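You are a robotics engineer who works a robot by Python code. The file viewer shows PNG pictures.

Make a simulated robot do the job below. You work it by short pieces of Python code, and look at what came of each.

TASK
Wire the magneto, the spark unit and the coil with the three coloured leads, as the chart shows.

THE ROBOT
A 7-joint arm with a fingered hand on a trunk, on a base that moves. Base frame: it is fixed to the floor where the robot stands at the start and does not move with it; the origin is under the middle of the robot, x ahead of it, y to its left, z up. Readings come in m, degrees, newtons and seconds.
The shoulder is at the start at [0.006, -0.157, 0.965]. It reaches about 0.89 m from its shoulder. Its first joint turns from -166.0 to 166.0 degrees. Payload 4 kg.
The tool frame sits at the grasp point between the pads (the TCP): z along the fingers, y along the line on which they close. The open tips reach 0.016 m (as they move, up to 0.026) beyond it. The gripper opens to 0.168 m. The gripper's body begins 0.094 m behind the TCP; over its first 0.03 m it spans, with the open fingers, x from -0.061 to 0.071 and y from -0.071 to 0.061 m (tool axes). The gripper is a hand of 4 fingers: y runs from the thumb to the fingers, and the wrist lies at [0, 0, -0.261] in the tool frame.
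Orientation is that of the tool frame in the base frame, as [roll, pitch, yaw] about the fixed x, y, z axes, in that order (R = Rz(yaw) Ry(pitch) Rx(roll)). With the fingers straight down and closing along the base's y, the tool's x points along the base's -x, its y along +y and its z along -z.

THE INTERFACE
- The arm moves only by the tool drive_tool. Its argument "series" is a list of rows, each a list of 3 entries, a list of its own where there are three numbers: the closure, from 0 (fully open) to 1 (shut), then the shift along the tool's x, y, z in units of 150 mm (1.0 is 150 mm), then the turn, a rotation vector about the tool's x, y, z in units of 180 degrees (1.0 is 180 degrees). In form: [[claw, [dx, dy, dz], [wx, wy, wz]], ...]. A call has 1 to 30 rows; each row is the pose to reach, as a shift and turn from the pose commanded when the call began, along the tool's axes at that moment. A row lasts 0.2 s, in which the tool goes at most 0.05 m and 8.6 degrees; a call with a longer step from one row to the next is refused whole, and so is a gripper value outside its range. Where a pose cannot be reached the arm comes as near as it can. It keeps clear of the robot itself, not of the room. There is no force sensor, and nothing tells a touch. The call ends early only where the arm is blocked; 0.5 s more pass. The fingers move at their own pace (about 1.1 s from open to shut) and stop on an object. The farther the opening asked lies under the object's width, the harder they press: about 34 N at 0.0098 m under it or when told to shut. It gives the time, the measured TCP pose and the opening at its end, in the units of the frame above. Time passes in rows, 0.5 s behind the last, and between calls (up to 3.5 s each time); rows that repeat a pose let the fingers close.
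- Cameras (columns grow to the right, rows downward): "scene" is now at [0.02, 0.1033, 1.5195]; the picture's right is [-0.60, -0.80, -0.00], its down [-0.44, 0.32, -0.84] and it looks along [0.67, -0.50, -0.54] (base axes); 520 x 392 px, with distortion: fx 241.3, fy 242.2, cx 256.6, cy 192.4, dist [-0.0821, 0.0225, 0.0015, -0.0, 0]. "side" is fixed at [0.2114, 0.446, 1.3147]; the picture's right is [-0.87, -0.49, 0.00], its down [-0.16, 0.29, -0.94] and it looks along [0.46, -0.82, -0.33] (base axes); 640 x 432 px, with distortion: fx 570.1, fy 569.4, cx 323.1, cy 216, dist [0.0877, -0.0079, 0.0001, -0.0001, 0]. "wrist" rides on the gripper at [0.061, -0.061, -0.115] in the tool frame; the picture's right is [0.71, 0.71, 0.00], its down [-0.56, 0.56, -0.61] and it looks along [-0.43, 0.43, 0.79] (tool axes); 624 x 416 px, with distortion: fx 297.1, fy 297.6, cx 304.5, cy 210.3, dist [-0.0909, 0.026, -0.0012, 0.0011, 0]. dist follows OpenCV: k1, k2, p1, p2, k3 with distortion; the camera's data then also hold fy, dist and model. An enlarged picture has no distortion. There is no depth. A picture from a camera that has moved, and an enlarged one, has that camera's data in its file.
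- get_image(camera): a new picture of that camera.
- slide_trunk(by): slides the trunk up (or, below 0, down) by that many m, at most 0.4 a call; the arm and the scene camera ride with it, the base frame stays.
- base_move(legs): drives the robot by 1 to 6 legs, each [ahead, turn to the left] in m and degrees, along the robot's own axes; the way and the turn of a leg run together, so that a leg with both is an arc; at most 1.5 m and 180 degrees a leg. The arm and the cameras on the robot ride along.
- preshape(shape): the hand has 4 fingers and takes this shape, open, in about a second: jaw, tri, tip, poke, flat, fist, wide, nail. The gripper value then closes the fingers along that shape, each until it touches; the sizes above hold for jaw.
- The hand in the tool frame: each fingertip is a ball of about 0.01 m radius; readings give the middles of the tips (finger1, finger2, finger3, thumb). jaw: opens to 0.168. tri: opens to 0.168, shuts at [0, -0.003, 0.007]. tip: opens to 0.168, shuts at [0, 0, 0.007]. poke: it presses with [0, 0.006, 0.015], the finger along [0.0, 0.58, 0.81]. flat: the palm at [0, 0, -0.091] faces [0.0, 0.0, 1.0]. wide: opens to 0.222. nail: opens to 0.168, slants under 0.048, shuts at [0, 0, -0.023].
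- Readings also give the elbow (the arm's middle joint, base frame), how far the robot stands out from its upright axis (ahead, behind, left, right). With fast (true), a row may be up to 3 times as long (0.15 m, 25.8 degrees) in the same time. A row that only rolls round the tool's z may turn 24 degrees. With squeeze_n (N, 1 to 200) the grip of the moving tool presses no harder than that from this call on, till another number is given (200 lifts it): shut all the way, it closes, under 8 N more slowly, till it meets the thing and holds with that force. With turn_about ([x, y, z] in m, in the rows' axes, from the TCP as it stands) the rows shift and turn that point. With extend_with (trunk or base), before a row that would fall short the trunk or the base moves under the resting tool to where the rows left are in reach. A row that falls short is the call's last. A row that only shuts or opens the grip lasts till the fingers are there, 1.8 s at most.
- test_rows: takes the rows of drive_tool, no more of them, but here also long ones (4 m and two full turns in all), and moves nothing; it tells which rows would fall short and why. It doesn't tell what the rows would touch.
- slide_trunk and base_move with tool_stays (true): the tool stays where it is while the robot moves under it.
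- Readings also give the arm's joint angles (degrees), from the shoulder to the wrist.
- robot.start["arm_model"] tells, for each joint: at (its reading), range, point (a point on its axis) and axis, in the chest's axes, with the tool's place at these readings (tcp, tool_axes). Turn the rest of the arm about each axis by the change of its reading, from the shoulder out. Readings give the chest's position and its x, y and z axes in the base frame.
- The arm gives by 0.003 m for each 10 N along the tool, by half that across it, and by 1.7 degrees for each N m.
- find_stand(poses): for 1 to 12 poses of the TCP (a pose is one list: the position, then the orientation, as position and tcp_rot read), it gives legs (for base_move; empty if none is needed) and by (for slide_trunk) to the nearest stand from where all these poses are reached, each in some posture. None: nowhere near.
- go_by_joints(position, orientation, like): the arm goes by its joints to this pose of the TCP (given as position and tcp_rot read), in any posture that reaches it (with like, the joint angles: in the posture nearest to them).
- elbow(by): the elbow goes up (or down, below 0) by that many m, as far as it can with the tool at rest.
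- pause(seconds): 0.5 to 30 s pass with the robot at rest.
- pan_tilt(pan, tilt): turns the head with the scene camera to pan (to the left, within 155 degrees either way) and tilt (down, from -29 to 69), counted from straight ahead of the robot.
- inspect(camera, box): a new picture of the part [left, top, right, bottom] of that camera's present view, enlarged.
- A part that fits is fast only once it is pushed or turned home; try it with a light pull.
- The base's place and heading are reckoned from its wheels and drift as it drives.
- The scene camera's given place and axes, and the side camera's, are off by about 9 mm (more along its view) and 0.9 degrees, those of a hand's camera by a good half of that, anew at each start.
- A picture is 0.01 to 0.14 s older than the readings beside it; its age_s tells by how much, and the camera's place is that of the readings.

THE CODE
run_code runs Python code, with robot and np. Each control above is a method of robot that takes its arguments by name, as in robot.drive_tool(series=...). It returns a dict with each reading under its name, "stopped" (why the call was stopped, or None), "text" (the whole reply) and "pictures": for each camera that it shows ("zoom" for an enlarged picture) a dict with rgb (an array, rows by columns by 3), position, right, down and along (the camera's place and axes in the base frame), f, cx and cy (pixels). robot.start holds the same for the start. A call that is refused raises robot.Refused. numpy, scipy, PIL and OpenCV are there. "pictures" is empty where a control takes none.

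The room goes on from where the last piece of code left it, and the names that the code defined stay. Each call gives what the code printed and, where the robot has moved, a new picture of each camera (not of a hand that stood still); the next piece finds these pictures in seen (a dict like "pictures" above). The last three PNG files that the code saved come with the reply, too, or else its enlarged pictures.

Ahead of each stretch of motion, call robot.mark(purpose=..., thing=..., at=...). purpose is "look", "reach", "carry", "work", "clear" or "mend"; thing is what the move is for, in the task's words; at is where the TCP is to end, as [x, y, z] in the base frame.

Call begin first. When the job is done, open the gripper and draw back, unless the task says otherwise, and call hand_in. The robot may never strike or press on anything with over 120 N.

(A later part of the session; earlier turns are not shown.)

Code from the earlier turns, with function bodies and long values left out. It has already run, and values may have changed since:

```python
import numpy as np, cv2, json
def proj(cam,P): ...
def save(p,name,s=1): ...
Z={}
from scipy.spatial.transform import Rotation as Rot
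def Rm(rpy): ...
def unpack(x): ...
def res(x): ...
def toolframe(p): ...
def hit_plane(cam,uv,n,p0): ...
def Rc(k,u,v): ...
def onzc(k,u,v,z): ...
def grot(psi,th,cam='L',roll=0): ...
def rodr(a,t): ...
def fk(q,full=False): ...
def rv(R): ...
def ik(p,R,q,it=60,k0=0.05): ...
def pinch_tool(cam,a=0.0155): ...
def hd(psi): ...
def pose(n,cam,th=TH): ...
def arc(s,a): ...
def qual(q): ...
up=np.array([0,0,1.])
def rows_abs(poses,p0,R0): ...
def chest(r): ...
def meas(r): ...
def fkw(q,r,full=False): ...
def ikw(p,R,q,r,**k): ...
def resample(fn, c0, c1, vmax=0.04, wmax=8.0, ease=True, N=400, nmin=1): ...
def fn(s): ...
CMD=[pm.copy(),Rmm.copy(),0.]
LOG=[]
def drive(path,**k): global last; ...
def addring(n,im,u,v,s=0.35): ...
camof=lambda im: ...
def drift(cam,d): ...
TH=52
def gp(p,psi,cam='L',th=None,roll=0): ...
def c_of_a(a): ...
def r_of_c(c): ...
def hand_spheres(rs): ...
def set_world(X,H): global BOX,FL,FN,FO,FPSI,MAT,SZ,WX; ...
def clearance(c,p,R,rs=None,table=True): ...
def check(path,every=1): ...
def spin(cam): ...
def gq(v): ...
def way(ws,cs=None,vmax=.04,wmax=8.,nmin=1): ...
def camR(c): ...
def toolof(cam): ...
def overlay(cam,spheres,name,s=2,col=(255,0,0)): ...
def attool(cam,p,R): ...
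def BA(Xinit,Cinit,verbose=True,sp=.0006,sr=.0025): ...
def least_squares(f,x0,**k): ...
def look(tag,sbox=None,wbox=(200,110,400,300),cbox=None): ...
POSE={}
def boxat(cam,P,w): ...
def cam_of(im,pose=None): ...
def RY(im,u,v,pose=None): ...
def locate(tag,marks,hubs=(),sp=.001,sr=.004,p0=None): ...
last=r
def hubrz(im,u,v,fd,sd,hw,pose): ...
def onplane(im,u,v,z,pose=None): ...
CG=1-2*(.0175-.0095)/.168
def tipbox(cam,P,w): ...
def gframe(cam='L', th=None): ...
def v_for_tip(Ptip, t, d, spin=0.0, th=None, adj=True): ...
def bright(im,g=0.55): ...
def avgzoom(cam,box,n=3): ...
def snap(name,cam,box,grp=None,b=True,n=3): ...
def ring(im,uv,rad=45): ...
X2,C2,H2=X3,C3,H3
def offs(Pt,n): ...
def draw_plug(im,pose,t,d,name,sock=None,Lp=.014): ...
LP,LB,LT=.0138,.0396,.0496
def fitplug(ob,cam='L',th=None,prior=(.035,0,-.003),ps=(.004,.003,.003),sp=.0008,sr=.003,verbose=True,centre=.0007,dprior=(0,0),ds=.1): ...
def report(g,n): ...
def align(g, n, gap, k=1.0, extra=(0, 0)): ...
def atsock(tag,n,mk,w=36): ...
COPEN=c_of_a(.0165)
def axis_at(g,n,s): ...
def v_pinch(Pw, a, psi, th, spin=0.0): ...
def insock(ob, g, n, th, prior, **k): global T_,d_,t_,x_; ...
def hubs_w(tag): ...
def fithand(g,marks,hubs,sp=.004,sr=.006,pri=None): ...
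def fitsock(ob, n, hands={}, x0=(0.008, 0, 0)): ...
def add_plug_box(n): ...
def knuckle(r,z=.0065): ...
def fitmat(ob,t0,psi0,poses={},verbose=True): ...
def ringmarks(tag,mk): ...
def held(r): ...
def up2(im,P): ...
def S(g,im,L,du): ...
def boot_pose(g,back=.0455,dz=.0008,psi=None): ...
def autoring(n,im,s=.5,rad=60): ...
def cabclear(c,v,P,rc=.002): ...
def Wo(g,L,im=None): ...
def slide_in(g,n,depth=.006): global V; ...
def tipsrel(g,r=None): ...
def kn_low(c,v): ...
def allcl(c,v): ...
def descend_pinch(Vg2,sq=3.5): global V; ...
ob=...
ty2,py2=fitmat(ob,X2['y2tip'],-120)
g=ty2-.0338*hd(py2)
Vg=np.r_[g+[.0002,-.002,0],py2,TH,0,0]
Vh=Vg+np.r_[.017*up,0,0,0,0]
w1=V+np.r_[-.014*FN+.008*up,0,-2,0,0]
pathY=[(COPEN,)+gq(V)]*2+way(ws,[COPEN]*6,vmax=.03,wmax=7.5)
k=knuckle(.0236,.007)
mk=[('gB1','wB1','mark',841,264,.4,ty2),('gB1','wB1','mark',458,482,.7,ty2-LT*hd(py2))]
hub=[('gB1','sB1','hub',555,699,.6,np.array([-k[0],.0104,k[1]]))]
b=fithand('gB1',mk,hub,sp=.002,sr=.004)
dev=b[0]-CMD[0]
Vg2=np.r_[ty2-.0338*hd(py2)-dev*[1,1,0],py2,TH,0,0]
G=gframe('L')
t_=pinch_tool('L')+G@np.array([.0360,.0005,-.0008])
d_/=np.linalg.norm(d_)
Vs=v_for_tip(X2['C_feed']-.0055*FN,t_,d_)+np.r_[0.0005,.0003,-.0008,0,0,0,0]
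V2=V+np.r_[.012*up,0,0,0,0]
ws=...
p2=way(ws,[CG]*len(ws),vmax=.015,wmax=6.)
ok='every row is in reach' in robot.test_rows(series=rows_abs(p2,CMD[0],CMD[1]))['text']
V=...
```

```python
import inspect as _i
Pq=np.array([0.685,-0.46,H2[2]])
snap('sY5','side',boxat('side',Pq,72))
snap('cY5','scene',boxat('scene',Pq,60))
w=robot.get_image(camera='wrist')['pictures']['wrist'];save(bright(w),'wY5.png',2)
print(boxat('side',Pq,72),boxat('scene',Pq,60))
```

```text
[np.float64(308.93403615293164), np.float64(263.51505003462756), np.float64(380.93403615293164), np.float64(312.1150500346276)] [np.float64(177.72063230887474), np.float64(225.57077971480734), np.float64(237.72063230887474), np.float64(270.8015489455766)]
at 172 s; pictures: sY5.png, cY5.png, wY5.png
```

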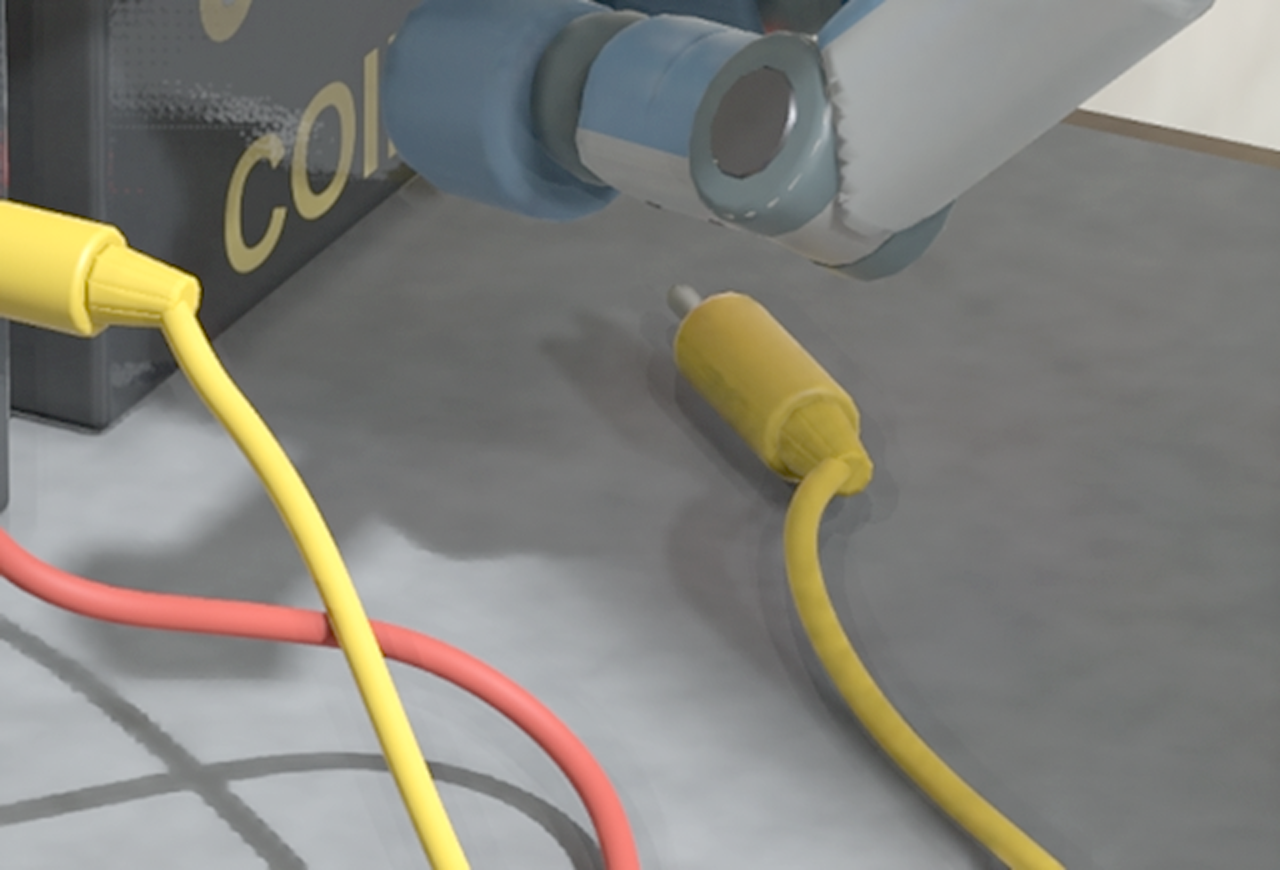

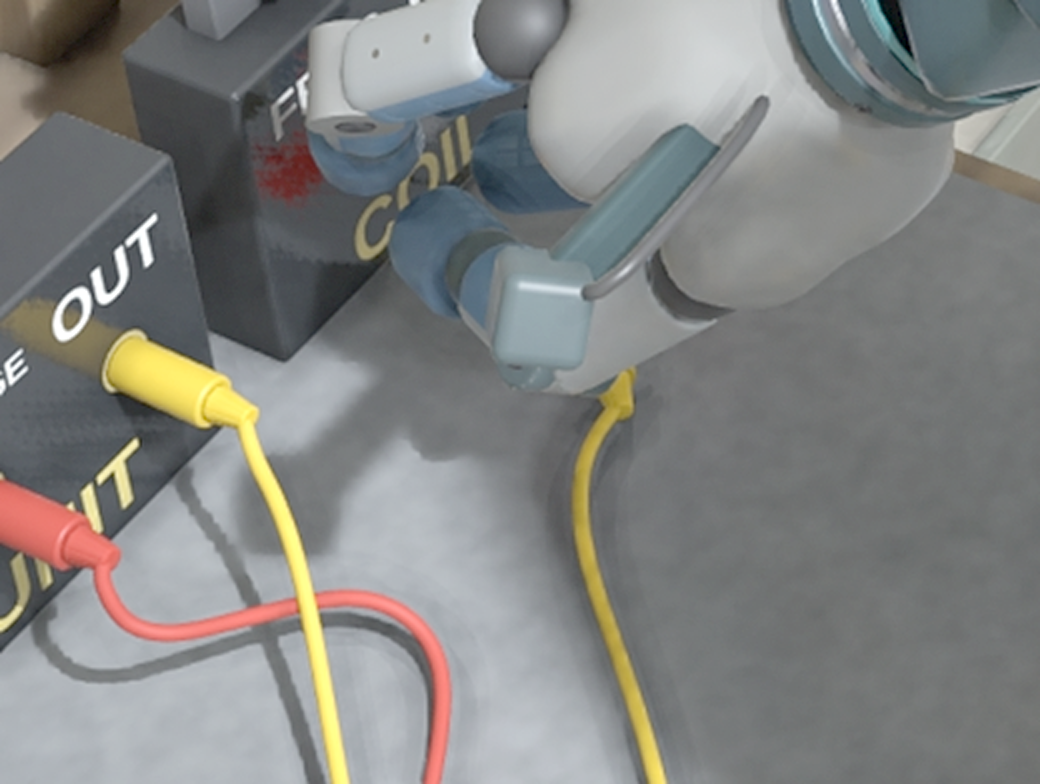

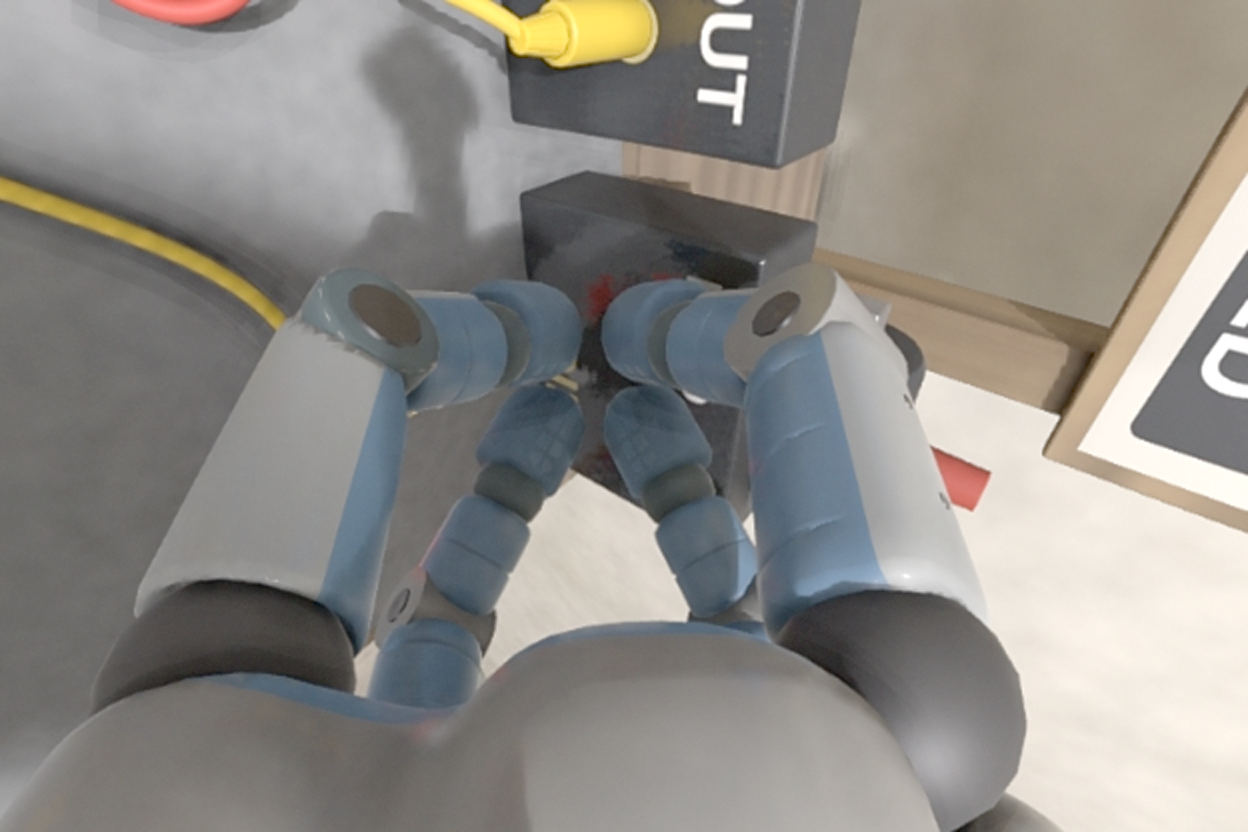

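```python
ob=[('sY5','tip',679,294,.8),('sY5','back',849,473,.7),('sY5','rear',812,437,.7),('sY5','edge',690,378,.4),('sY5','edge',755,456,.4),('sY5','edge',765,308,.4),('sY5','edge',840,389,.4),('cY5','back',620,405,1.)]
tY,pY=fitmat(ob,np.array([.70,-.47]),-30)
print(tY,pY)
print({k:(np.round(v[0],4),np.round(v[1],4)) for k,v in BOX.items()},FO,FN,FL)
```

```text
tip [ 0.699  -0.4963  0.808 ] +- [0.7 1.  0.7] psi,pitch [-40.8  -0.1] +- [1. 1.] res [-0.2 -0.5 -0.4 -0.2 -0.1 -0.5 -0.6  0.7 -0.2 -0.6 -1.   1.7 -0.9 -0. ]
[ 0.699  -0.4963  0.808 ] -40.79055346045591
{'mag': (array([ 0.   , -0.074,  0.   ]), array([0.034, 0.074, 0.086])), 'spark': (array([ 0.    , -0.2782,  0.    ]), array([ 0.034, -0.09 ,  0.086])), 'coil': (array([ 0.    , -0.4083,  0.    ]), array([ 0.034 , -0.3022,  0.086 ])), 'stator': (array([ 0.003, -0.055,  0.086]), array([0.04 , 0.055, 0.197])), 'module': (array([ 0.004 , -0.2262,  0.086 ]), array([ 0.03  , -0.1422,  0.136 ])), 'coiltop': (array([ 0.002 , -0.3923,  0.086 ]), array([ 0.034 , -0.3162,  0.15  ])), 'chart': (array([ 0.1 , -0.38,  0.17]), array([0.13, 0.07, 0.5 ])), 'plug_S_pulse': (array([-0.026 , -0.122 ,  0.0388]), array([ 0.    , -0.11  ,  0.0508])), 'boot_S_pulse': (array([-0.037 , -0.1195,  0.0413]), array([-0.026 , -0.1125,  0.0483])), 'plug_M_pulse': (array([-0.026 , -0.0542,  0.0388]), array([ 0.    , -0.0422,  0.0508])), 'boot_M_pulse': (array([-0.037 , -0.0517,  0.0413]), array([-0.026 , -0.0447,  0.0483])), 'plug_M_charge': (array([-0.026 , -0.006 ,  0.0388]), array([0.    , 0.006 , 0.0508])), 'boot_M_charge': (array([-0.037 , -0.0035,  0.0413]), array([-0.026 ,  0.0035,  0.0483])), 'plug_S_charge': (array([-0.026 , -0.2142,  0.0389]), array([ 0.    , -0.2022,  0.0509])), 'boot_S_charge': (array([-0.037 , -0.2117,  0.0414]),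 array([-0.026 , -0.2047,  0.0484])), 'plug_S_out': (array([-0.026 , -0.2602,  0.0388]), array([ 0.    , -0.2482,  0.0508])), 'boot_S_out': (array([-0.037 , -0.2577,  0.0413]), array([-0.026 , -0.2507,  0.0483]))} [ 0.7371 -0.1405  0.8027] [0.9998 0.02   0.    ] [-0.02    0.9998  0.    ]
at 172 s; pictures: none, as the robot has not moved
```

```python
for r in LOG[-40:]:
    t=np.array(r['fingertips']);print(r['clock'],np.round(r['position'],3) if 'position' in r else '',np.round(np.hypot(t[:,0],t[:,1])*1e3,1),r['width'])
hd=lambda p: np.array([np.cos(np.radians(p)),np.sin(np.radians(p)),0])
gY=tY-.0338*hd(pY);gY[2]=.8083
Vg=np.r_[gY,pY,TH,0,0]
print(Vg,allcl(COPEN,Vg),kn_low(COPEN,Vg),kn_low(CG,Vg))
Vh=Vg+np.r_[.021*up,0,0,0,0]
path=way([V,np.r_[.686,-.472,.842,-15,52,0,0],Vh],[CG,COPEN,COPEN],vmax=.02);check(path)
```

```text
87.5 [ 0.664 -0.513  0.848] [22.6 23.3 23.6 23. ] 0.0272
90.3 [ 0.668 -0.515  0.827] [14.  13.4 17.5 18.2] 0.0187
91.6 [ 0.668 -0.516  0.836] [14.  13.4 17.5 18.2] 0.0187
96.3 [ 0.7   -0.14   0.866] [14.  13.4 17.5 18.2] 0.0187
97.5 [ 0.706 -0.141  0.865] [14.  13.4 17.5 18.2] 0.0187
98.9 [ 0.71  -0.14   0.868] [14.  13.4 17.5 18.2] 0.0187
101.2 [ 0.697 -0.14   0.862] [23.7 23.6 22.7 24.2] 0.0278
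103.7 [ 0.694 -0.144  0.856] [11.1  8.  14.6 10.4] 0.0101
105.3 [ 0.701 -0.141  0.857] [11.1  8.  14.6 10.4] 0.0104
106.7 [ 0.706 -0.141  0.857] [11.1  8.  14.6 10.4] 0.0107
107.3 [ 0.706 -0.14   0.857] [11.1  8.  14.6 10.4] 0.0108
108.7 [ 0.704 -0.14   0.858] [11.1  8.  15.7 10.4] 0.0109
113.4 [ 0.695 -0.496  0.845] [22.2 23.5 23.3 23.1] 0.0269
116.2 [ 0.701 -0.495  0.826] [15.8 14.8 17.8 18.1] 0.019
116.9 [ 0.701 -0.495  0.826] [15.  12.6 17.4 18.1] 0.0195
118.9 [ 0.698 -0.494  0.838] [15.7 14.2 18.5 18.1] 0.0192
122.0 [ 0.702 -0.348  0.867] [15.7 14.2 18.5 18.1] 0.0192
122.8 [ 0.705 -0.348  0.866] [15.7 14.2 18.5 18.1] 0.0192
124.2 [ 0.716 -0.348  0.866] [15.7 14.2 15.  15.6] 0.0185
125.9 [ 0.7   -0.348  0.864] [22.7 23.7 23.3 23.3] 0.0273
128.7 [ 0.698 -0.349  0.856] [ 9.6 11.2 15.  12.8] 0.0094
130.2 [ 0.702 -0.348  0.858] [ 9.  10.1 14.2 11.5] 0.0106
131.5 [ 0.709 -0.349  0.858] [ 9.  10.1 14.2 12.2] 0.0109
131.8 [ 0.709 -0.349  0.858] [ 9.  10.1 14.2 12.2] 0.011
132.9 [ 0.706 -0.348  0.858] [ 9.  10.1 14.2 12.2] 0.011
138.2 [ 0.531 -0.408  0.843] [22.6 22.3 22.8 22.7] 0.0284
141.0 [ 0.532 -0.41   0.827] [12.8 12.4 18.3 17.6] 0.0177
142.2 [ 0.531 -0.412  0.837] [14.6 14.3 18.7 17.6] 0.0177
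146.8 [ 0.708 -0.394  0.866] [13.4 13.  16.8 17.2] 0.017
147.7 [ 0.711 -0.394  0.866] [13.4 13.  16.8 17.2] 0.017
149.1 [ 0.715 -0.392  0.865] [13.4 13.  13.8 14.2] 0.0163
150.8 [ 0.702 -0.396  0.863] [23.1 22.3 23.7 23.9] 0.0294
154.1 [ 0.699 -0.392  0.851] [ 9.6  9.1 15.9 12.8] 0.0127
156.7 [ 0.711 -0.392  0.855] [ 9.6  9.1 15.  12.8] 0.0113
157.0 [ 0.711 -0.392  0.855] [ 9.6  9.1 15.  12.8] 0.0114
158.3 [ 0.71  -0.391  0.856] [ 9.6  9.1 15.  12.8] 0.0111
163.6 [ 0.496 -0.393  0.841] [22.8 23.8 24.  23.9] 0.0285
166.2 [ 0.498 -0.39   0.826] [13.6 12.7 17.7 18.6] 0.0212
167.5 [ 0.498 -0.391  0.837] [14.8 14.4 17.7 17.9] 0.0183
172.4 [ 0.706 -0.471  0.863] [18.1 17.4 17.4 17.9] 0.015
[  0.6735  -0.4742   0.8083 -40.7906  52.       0.       0.    ] [(31.7, 'coil', 'kn0'), (36.5, 'spark', 'kn0'), (36.7, 'coiltop', 'kn0')] [np.float64(4.8), np.float64(15.4), np.float64(4.8), np.float64(15.4)] [np.float64(8.1), np.float64(17.4), np.float64(8.1), np.float64(17.4)]
0 0.88 [ 0.702 -0.472  0.863] ((np.float64(16.9), 'coil', 'tip0'), (np.float64(35.9), 'tip2'))
1 0.85 [ 0.694 -0.472  0.861] ((np.float64(21.7), 'coil', 'tip0'), (np.float64(31.6), 'tip2'))
2 0.84 [ 0.689 -0.473  0.858] ((np.float64(25.5), 'coil', 'tip0'), (np.float64(28.3), 'tip2'))
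3 0.84 [ 0.684 -0.474  0.855] ((np.float64(29.0), 'coil', 'tip0'), (np.float64(25.2), 'tip2'))
4 0.84 [ 0.68  -0.475  0.851] ((np.float64(32.1), 'coil', 'tip0'), (np.float64(21.9), 'tip2'))
5 0.84 [ 0.677 -0.476  0.848] ((np.float64(33.7), 'coil', 'dist0'), (np.float64(18.2), 'tip2'))
6 0.84 [ 0.677 -0.477  0.846] ((np.float64(32.9), 'boot_S_out', 'kn3'), (np.float64(16.3), 'tip2'))
every row is in reach
at 172 s; pictures: scene, wrist, side
```

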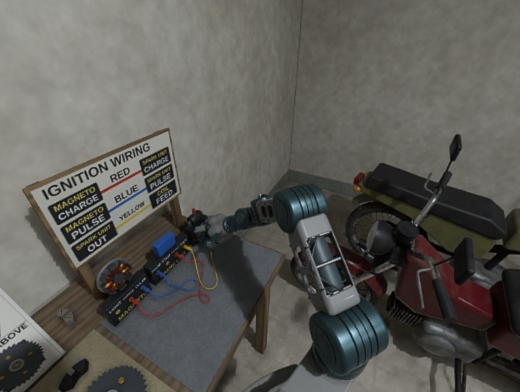

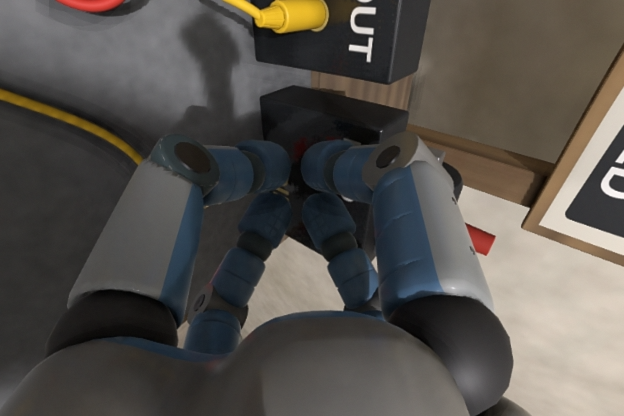

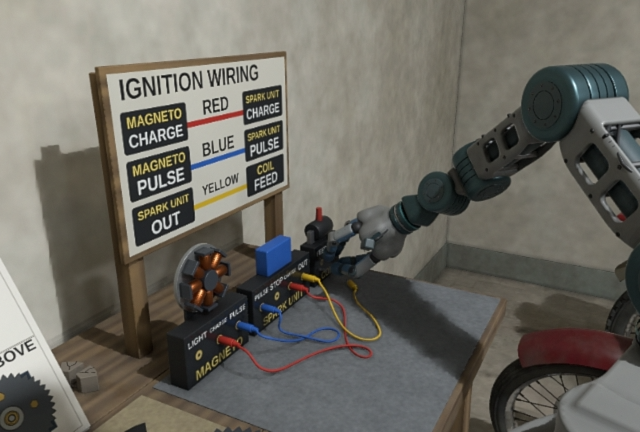

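```python
robot.mark(purpose='mend',thing='yellow lead, plug that slipped onto the mat',at=[float(x) for x in gq(Vg)[0]])
Vh=Vg+np.r_[.002,0,.019,0,0,0,0]
path=way([V,np.r_[.687,-.472,.841,-15,52,0,0],Vh],[CG,COPEN,COPEN],vmax=.02)
r=drive(path);V=Vh
mkY=ringmarks('Y6',['C_feed','C_earth','S_out'])
print(mkY)
snap('sY6','side',boxat('side',Pq,72))
snap('wY6','wrist',[195,140,315,220],'gY6')
save(bright(Z['wY6f']),'wY6f.png',2)
```

```text
t 174.2 pos [ 0.6778 -0.4752  0.8444] err mm [-0.7  1.6  0.6] deg [0.15 0.22 0.25] w 0.0266 q [73.0, -87.1, 39.9, 109.0, 23.6, -15.4, 70.9] chest z 1.0469
tips [[0.0231, -0.0001, 0.0073], [0.0001, 0.0225, 0.0071], [-0.0225, 0.0004, 0.0068], [0.0002, -0.0235, 0.0067]]
none C_feed wY6m0
C_earth wY6m1 [618.4 407.8] off [ 2.1 -7.2] axes [24.4 58.9]
not in view S_out
[('gY6', 'wY6m1', 'mark', np.float64(618.3645809898762), np.float64(407.81590973003375), 0.2, 'C_earth')]
at 174 s; pictures: scene, wrist, side, sY6.png, wY6.png, wY6f.png
```

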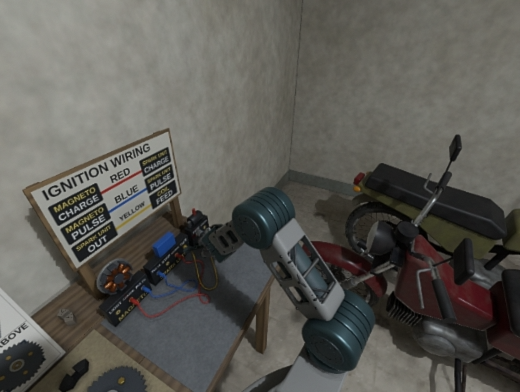

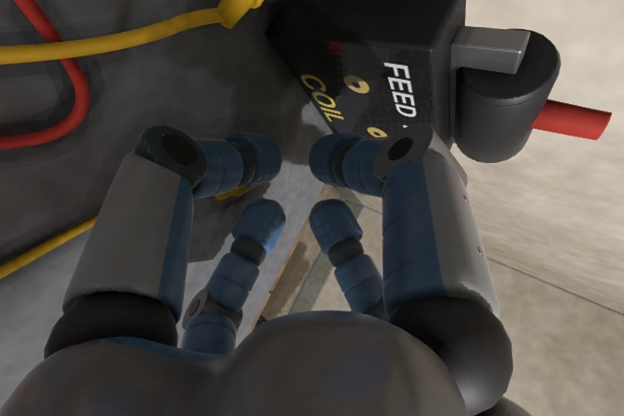

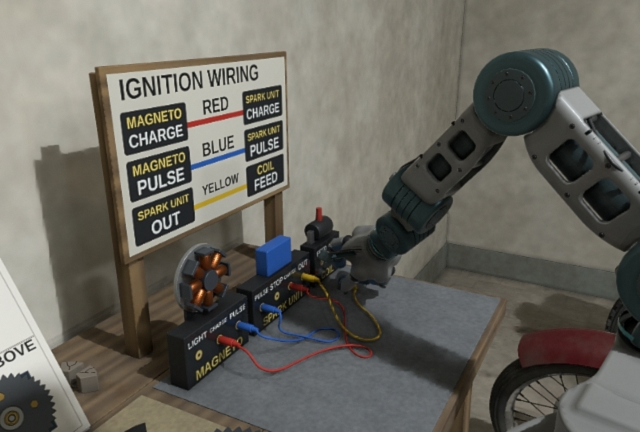

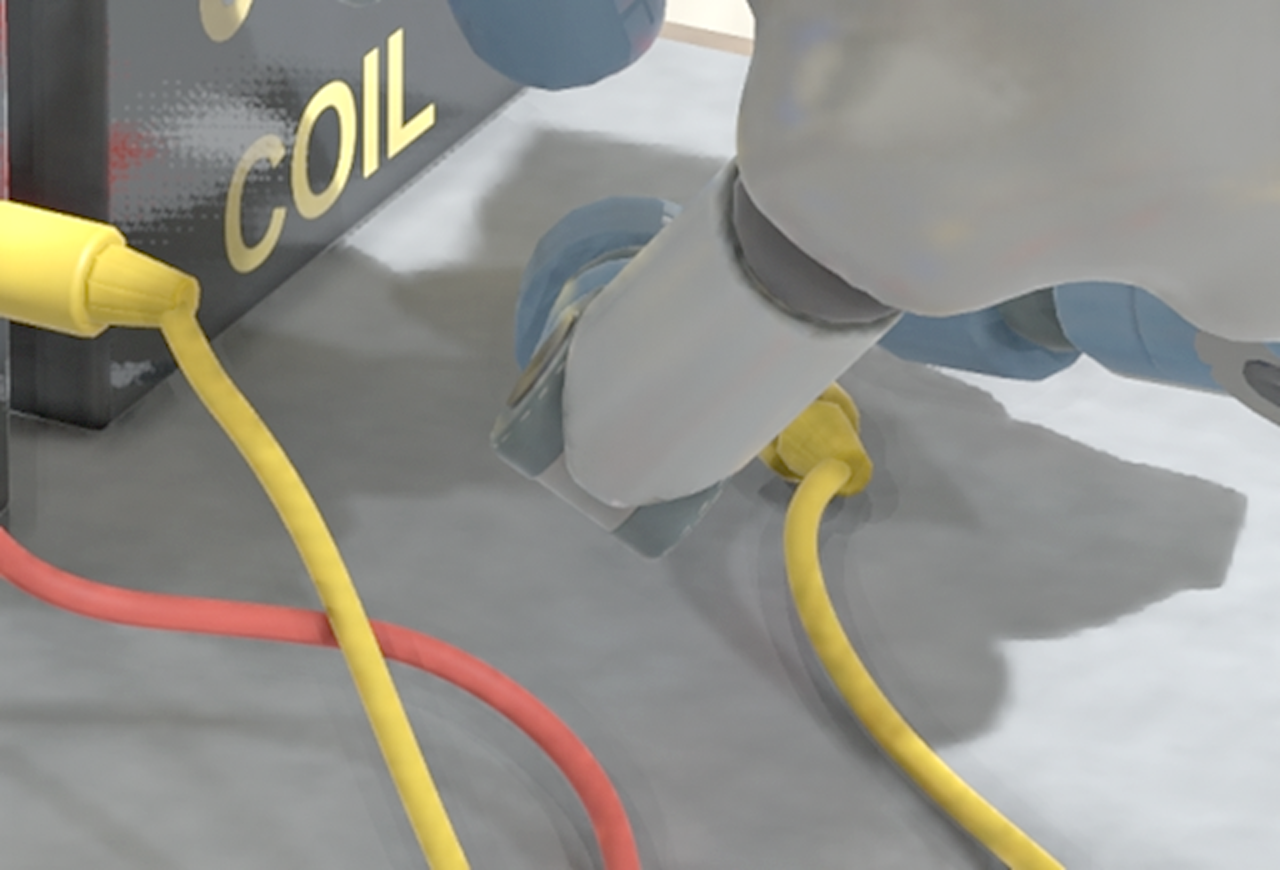

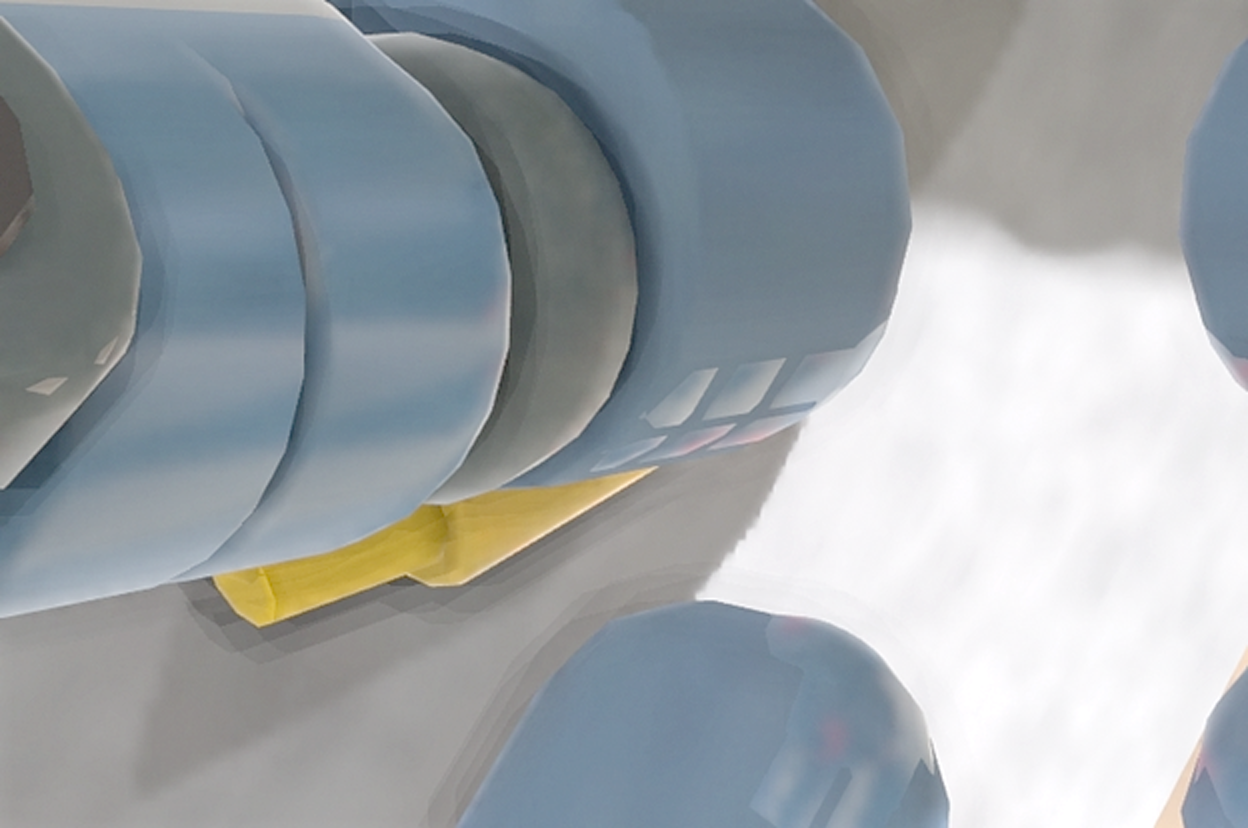

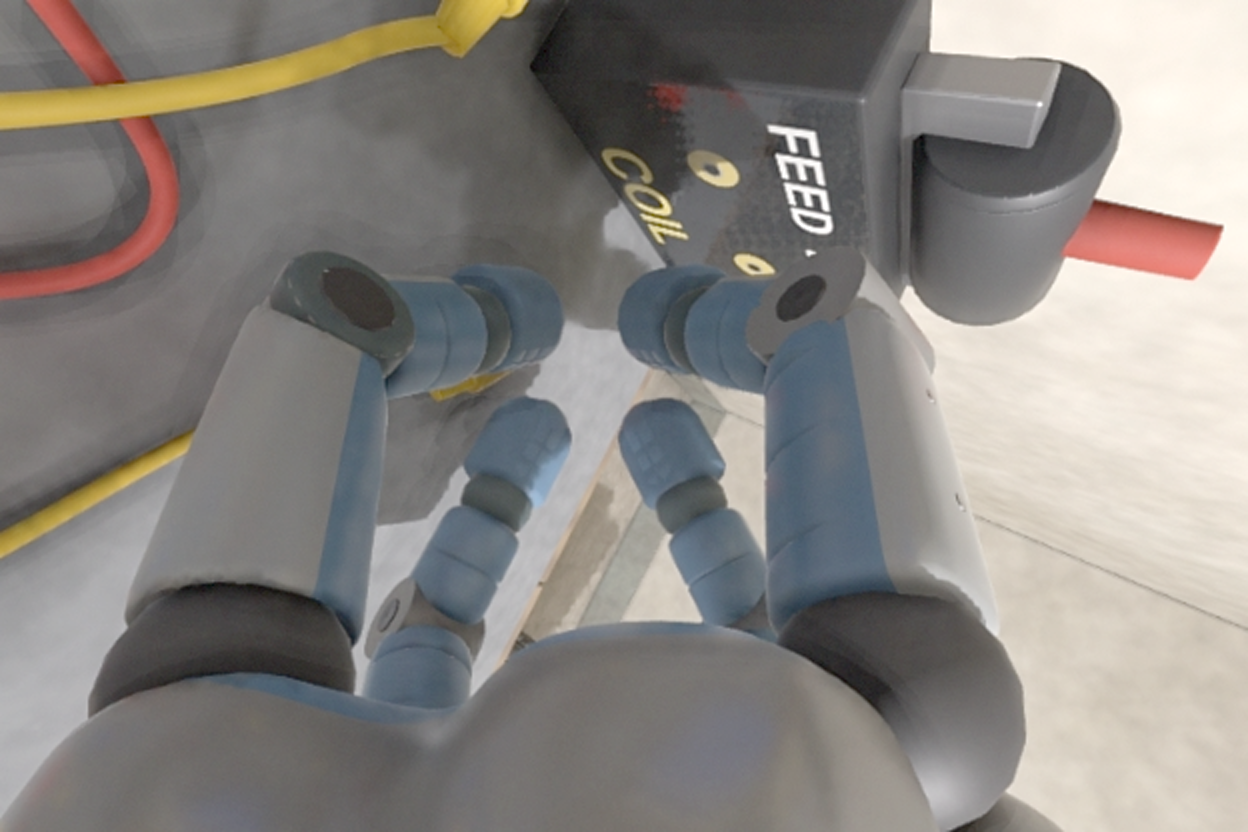

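```python
save(bright(Z['wY6m0']),'a.png',2);save(bright(Z['wY6m1']),'b.png',2)
print(up2('wY6m0',X2['C_feed']),up2('wY6m1',X2['C_earth']))
```

```text
[[616.086 424.651]] [[614.1511 422.1234]]
at 174 s; pictures: a.png, b.png
```

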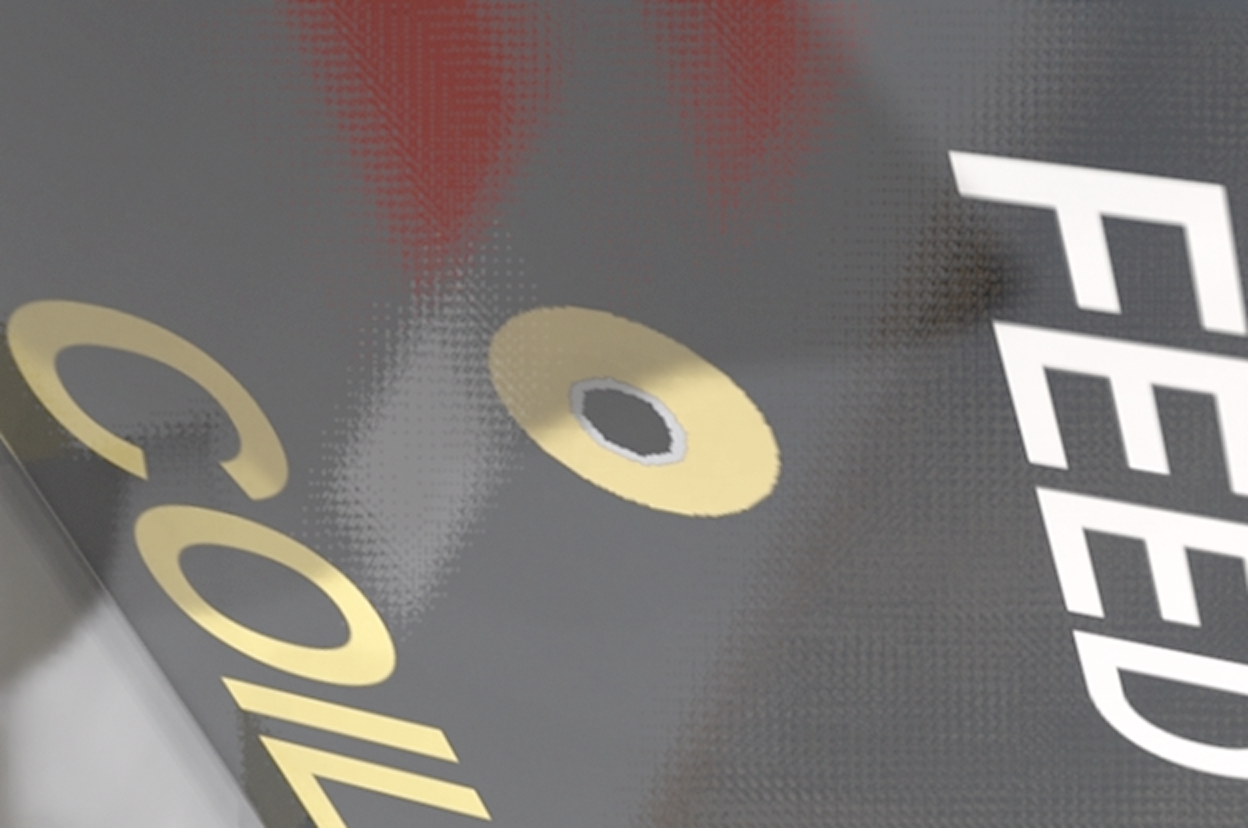

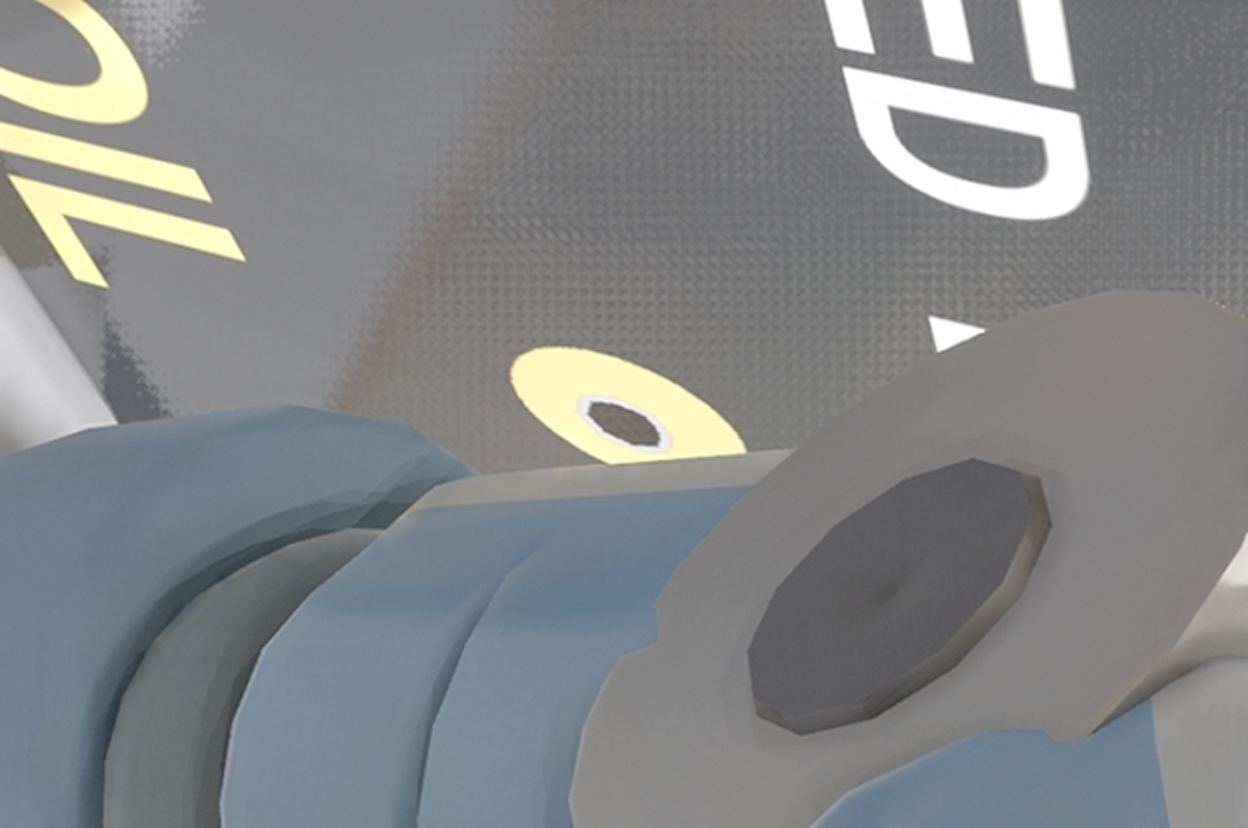

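```python
mkY=[('gY6','wY6m0','mark',634,411,.25,'C_feed'),('gY6','wY6m1','mark',629,415,.3,'C_earth')]
pm,Rm=meas(last);pri=np.r_[pm-CMD[0],rv(Rm@CMD[1].T)];print('measured dev',np.round(pri[:3]*1e3,1),np.round(np.degrees(pri[3:]),2))
PH=fithand('gY6',mkY,[],sp=.002,sr=.005,pri=pri*.5)
ob2=ob+[('wY6','edge',475,575,.3),('wY6','edge',645,472,.3)]
t2,p2=fitmat(ob2,tY,pY,{'wY6':PH})
def show_plug(im,t,psi,pose=None,fn='ov.png'):
    from PIL import Image,ImageDraw
    I=Image.fromarray(bright(Z[im])['rgb'] if isinstance(bright(Z[im]),dict) else bright(Z[im])).convert('RGB');I=I.resize((I.width*2,I.height*2));D=ImageDraw.Draw(I);c=cam_of(im,pose)
    d=hd(psi);l=np.array([-d[1],d[0],0])
    for s,rr in((0,.0018),(LP,.006),(LB,.006),(LT,.0035)):
        P=np.array([t-s*d+rr*(np.cos(a)*l+np.sin(a)*up) for a in np.linspace(0,6.3,30)]);uv=(proj(c,P)+.5)*2-.5;D.line([tuple(x) for x in uv],fill=(255,0,0),width=2)
    I.save(fn)
show_plug('wY6',t2,p2,PH,'ov1.png');show_plug('sY5',t2,p2,None,'ov2.png')
```

```text
measured dev [-0.7  1.6  0.6] [0.15 0.22 0.25]
gY6 dev [-0.95  0.16 -0.21] +- [0.77 1.23 0.8 ] [0.1  0.12 0.14] +- [0.25 0.28 0.26] res [ 0.2 -0.1 -0.2  0.1]
tip [ 0.6991 -0.4962  0.808 ] +- [0.7 1.  0.7] psi,pitch [-40.7  -0.1] +- [1. 1.] res [-0.2 -0.5 -0.4 -0.3 -0.1 -0.5 -0.7  0.8 -0.2 -0.6 -0.9  1.7  0.2 -0.1 -0.9 -0.1]
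at 174 s; pictures: ov1.png, ov2.png
```

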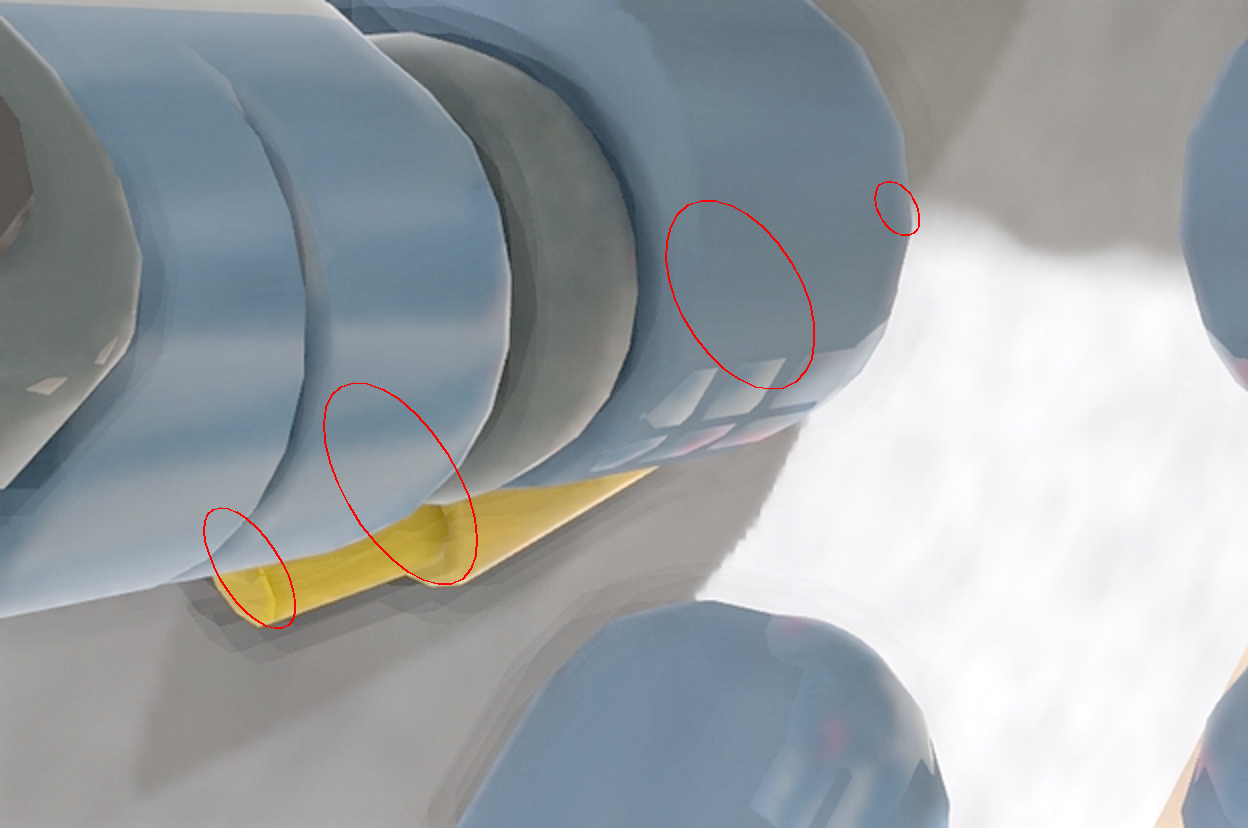

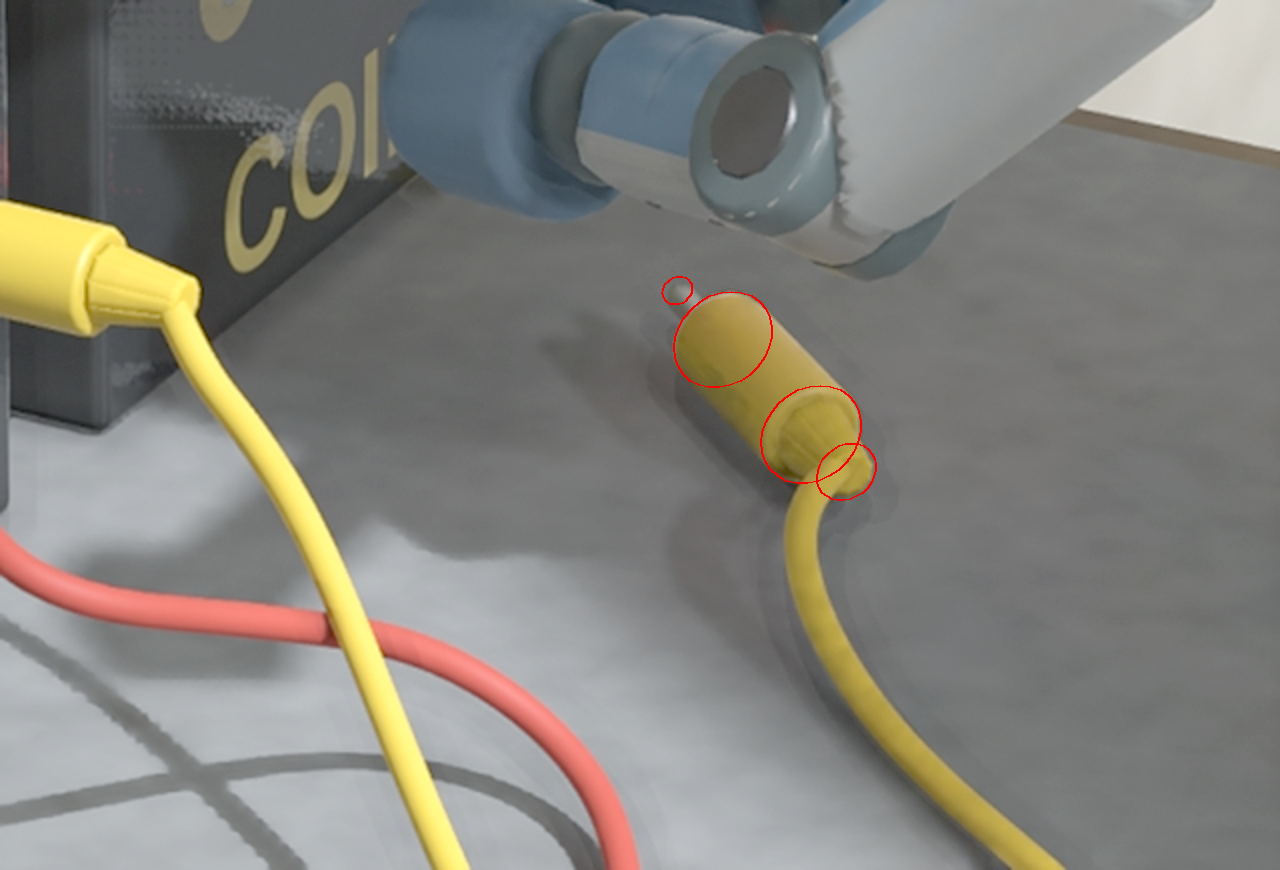

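```python
g2=t2-.0343*hd(p2);g2[2]=.8082
dev=PH[0]-POSE['gY6'][0];dev=np.array([-.0009,.0005,0])
Vg2=np.r_[g2-dev,p2,TH,0,0];print(Vg2,V)
r=descend_pinch(Vg2,sq=3.5)
POSE['gY7']=(CMD[0].copy(),CMD[1].copy(),last)
snap('wY7','wrist',[215,145,335,225],'gY7')
snap('sY7','side',boxat('side',Pq,72))
```

```text
[  0.674   -0.4744   0.8082 -40.7274  52.       0.       0.    ] [  0.6755  -0.4742   0.8273 -40.7906  52.       0.       0.    ]
Traceback (most recent call last):
  File "code154", line 4, in <module>
    r=descend_pinch(Vg2,sq=3.5)
  File "code134", line 7, in descend_pinch
    r=drive(path+[(CG,)+gq(Vg2)]*7,squeeze_n=sq);V=Vg2;return r
  File "code22", line 12, in drive
    p,R=meas(r)
        ~~~~^^^
  File "code21", line 2, in meas
    def meas(r): return np.array(r['position'],float),Rm(r['tcp_rot'])
                                                      ~~^^^^^^^^^^^^^^
TypeError: 'numpy.ndarray' object is not callable
at 177 s; pictures: scene, wrist, side
```

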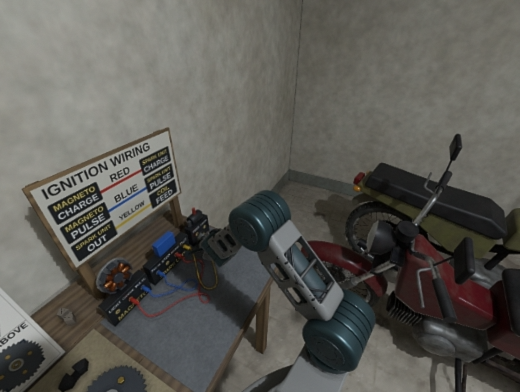

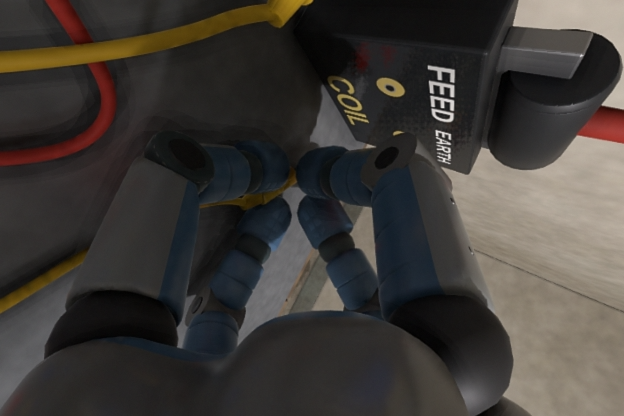

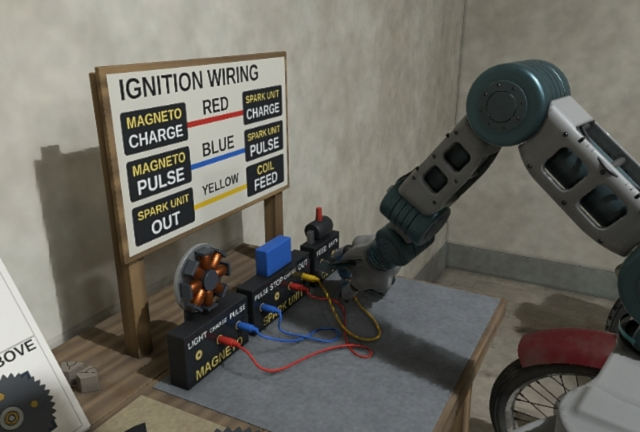

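```python
def Rm(e): return Rot.from_euler('xyz',np.array(e,float),degrees=True).as_matrix()
V=Vg2
p_,R_=meas(last);print(np.round((p_-CMD[0])*1e3,1),np.round(np.degrees(rv(R_@CMD[1].T)),2),last['fingertips'],last['width'],CMD[2])
print(np.abs(gq(V)[0]-CMD[0]).max())
POSE['gY7']=(CMD[0].copy(),CMD[1].copy(),last)
snap('wY7','wrist',[215,145,335,225],'gY7')
snap('sY7','side',boxat('side',Pq,72))
print([k for k in ('t_','d_','T_','pm','PH','ob','path','hd','dev') if k in globals()], t_,d_)
```

```text
[-0.9  1.1  0.8] [-0.11 -0.07 -0.04] [[0.0139, -0.0002, 0.0037], [0.0002, 0.0138, 0.0041], [-0.0182, -0.0002, 0.004], [0.0002, -0.0186, 0.0066]] 0.0213 0.9047619047619048
0.0
['t_', 'd_', 'T_', 'pm', 'PH', 'ob', 'path', 'hd', 'dev'] [0.0046 0.0039 0.0359] [0.4468 0.4327 0.783 ]
at 177 s; pictures: wY7.png, sY7.png
```

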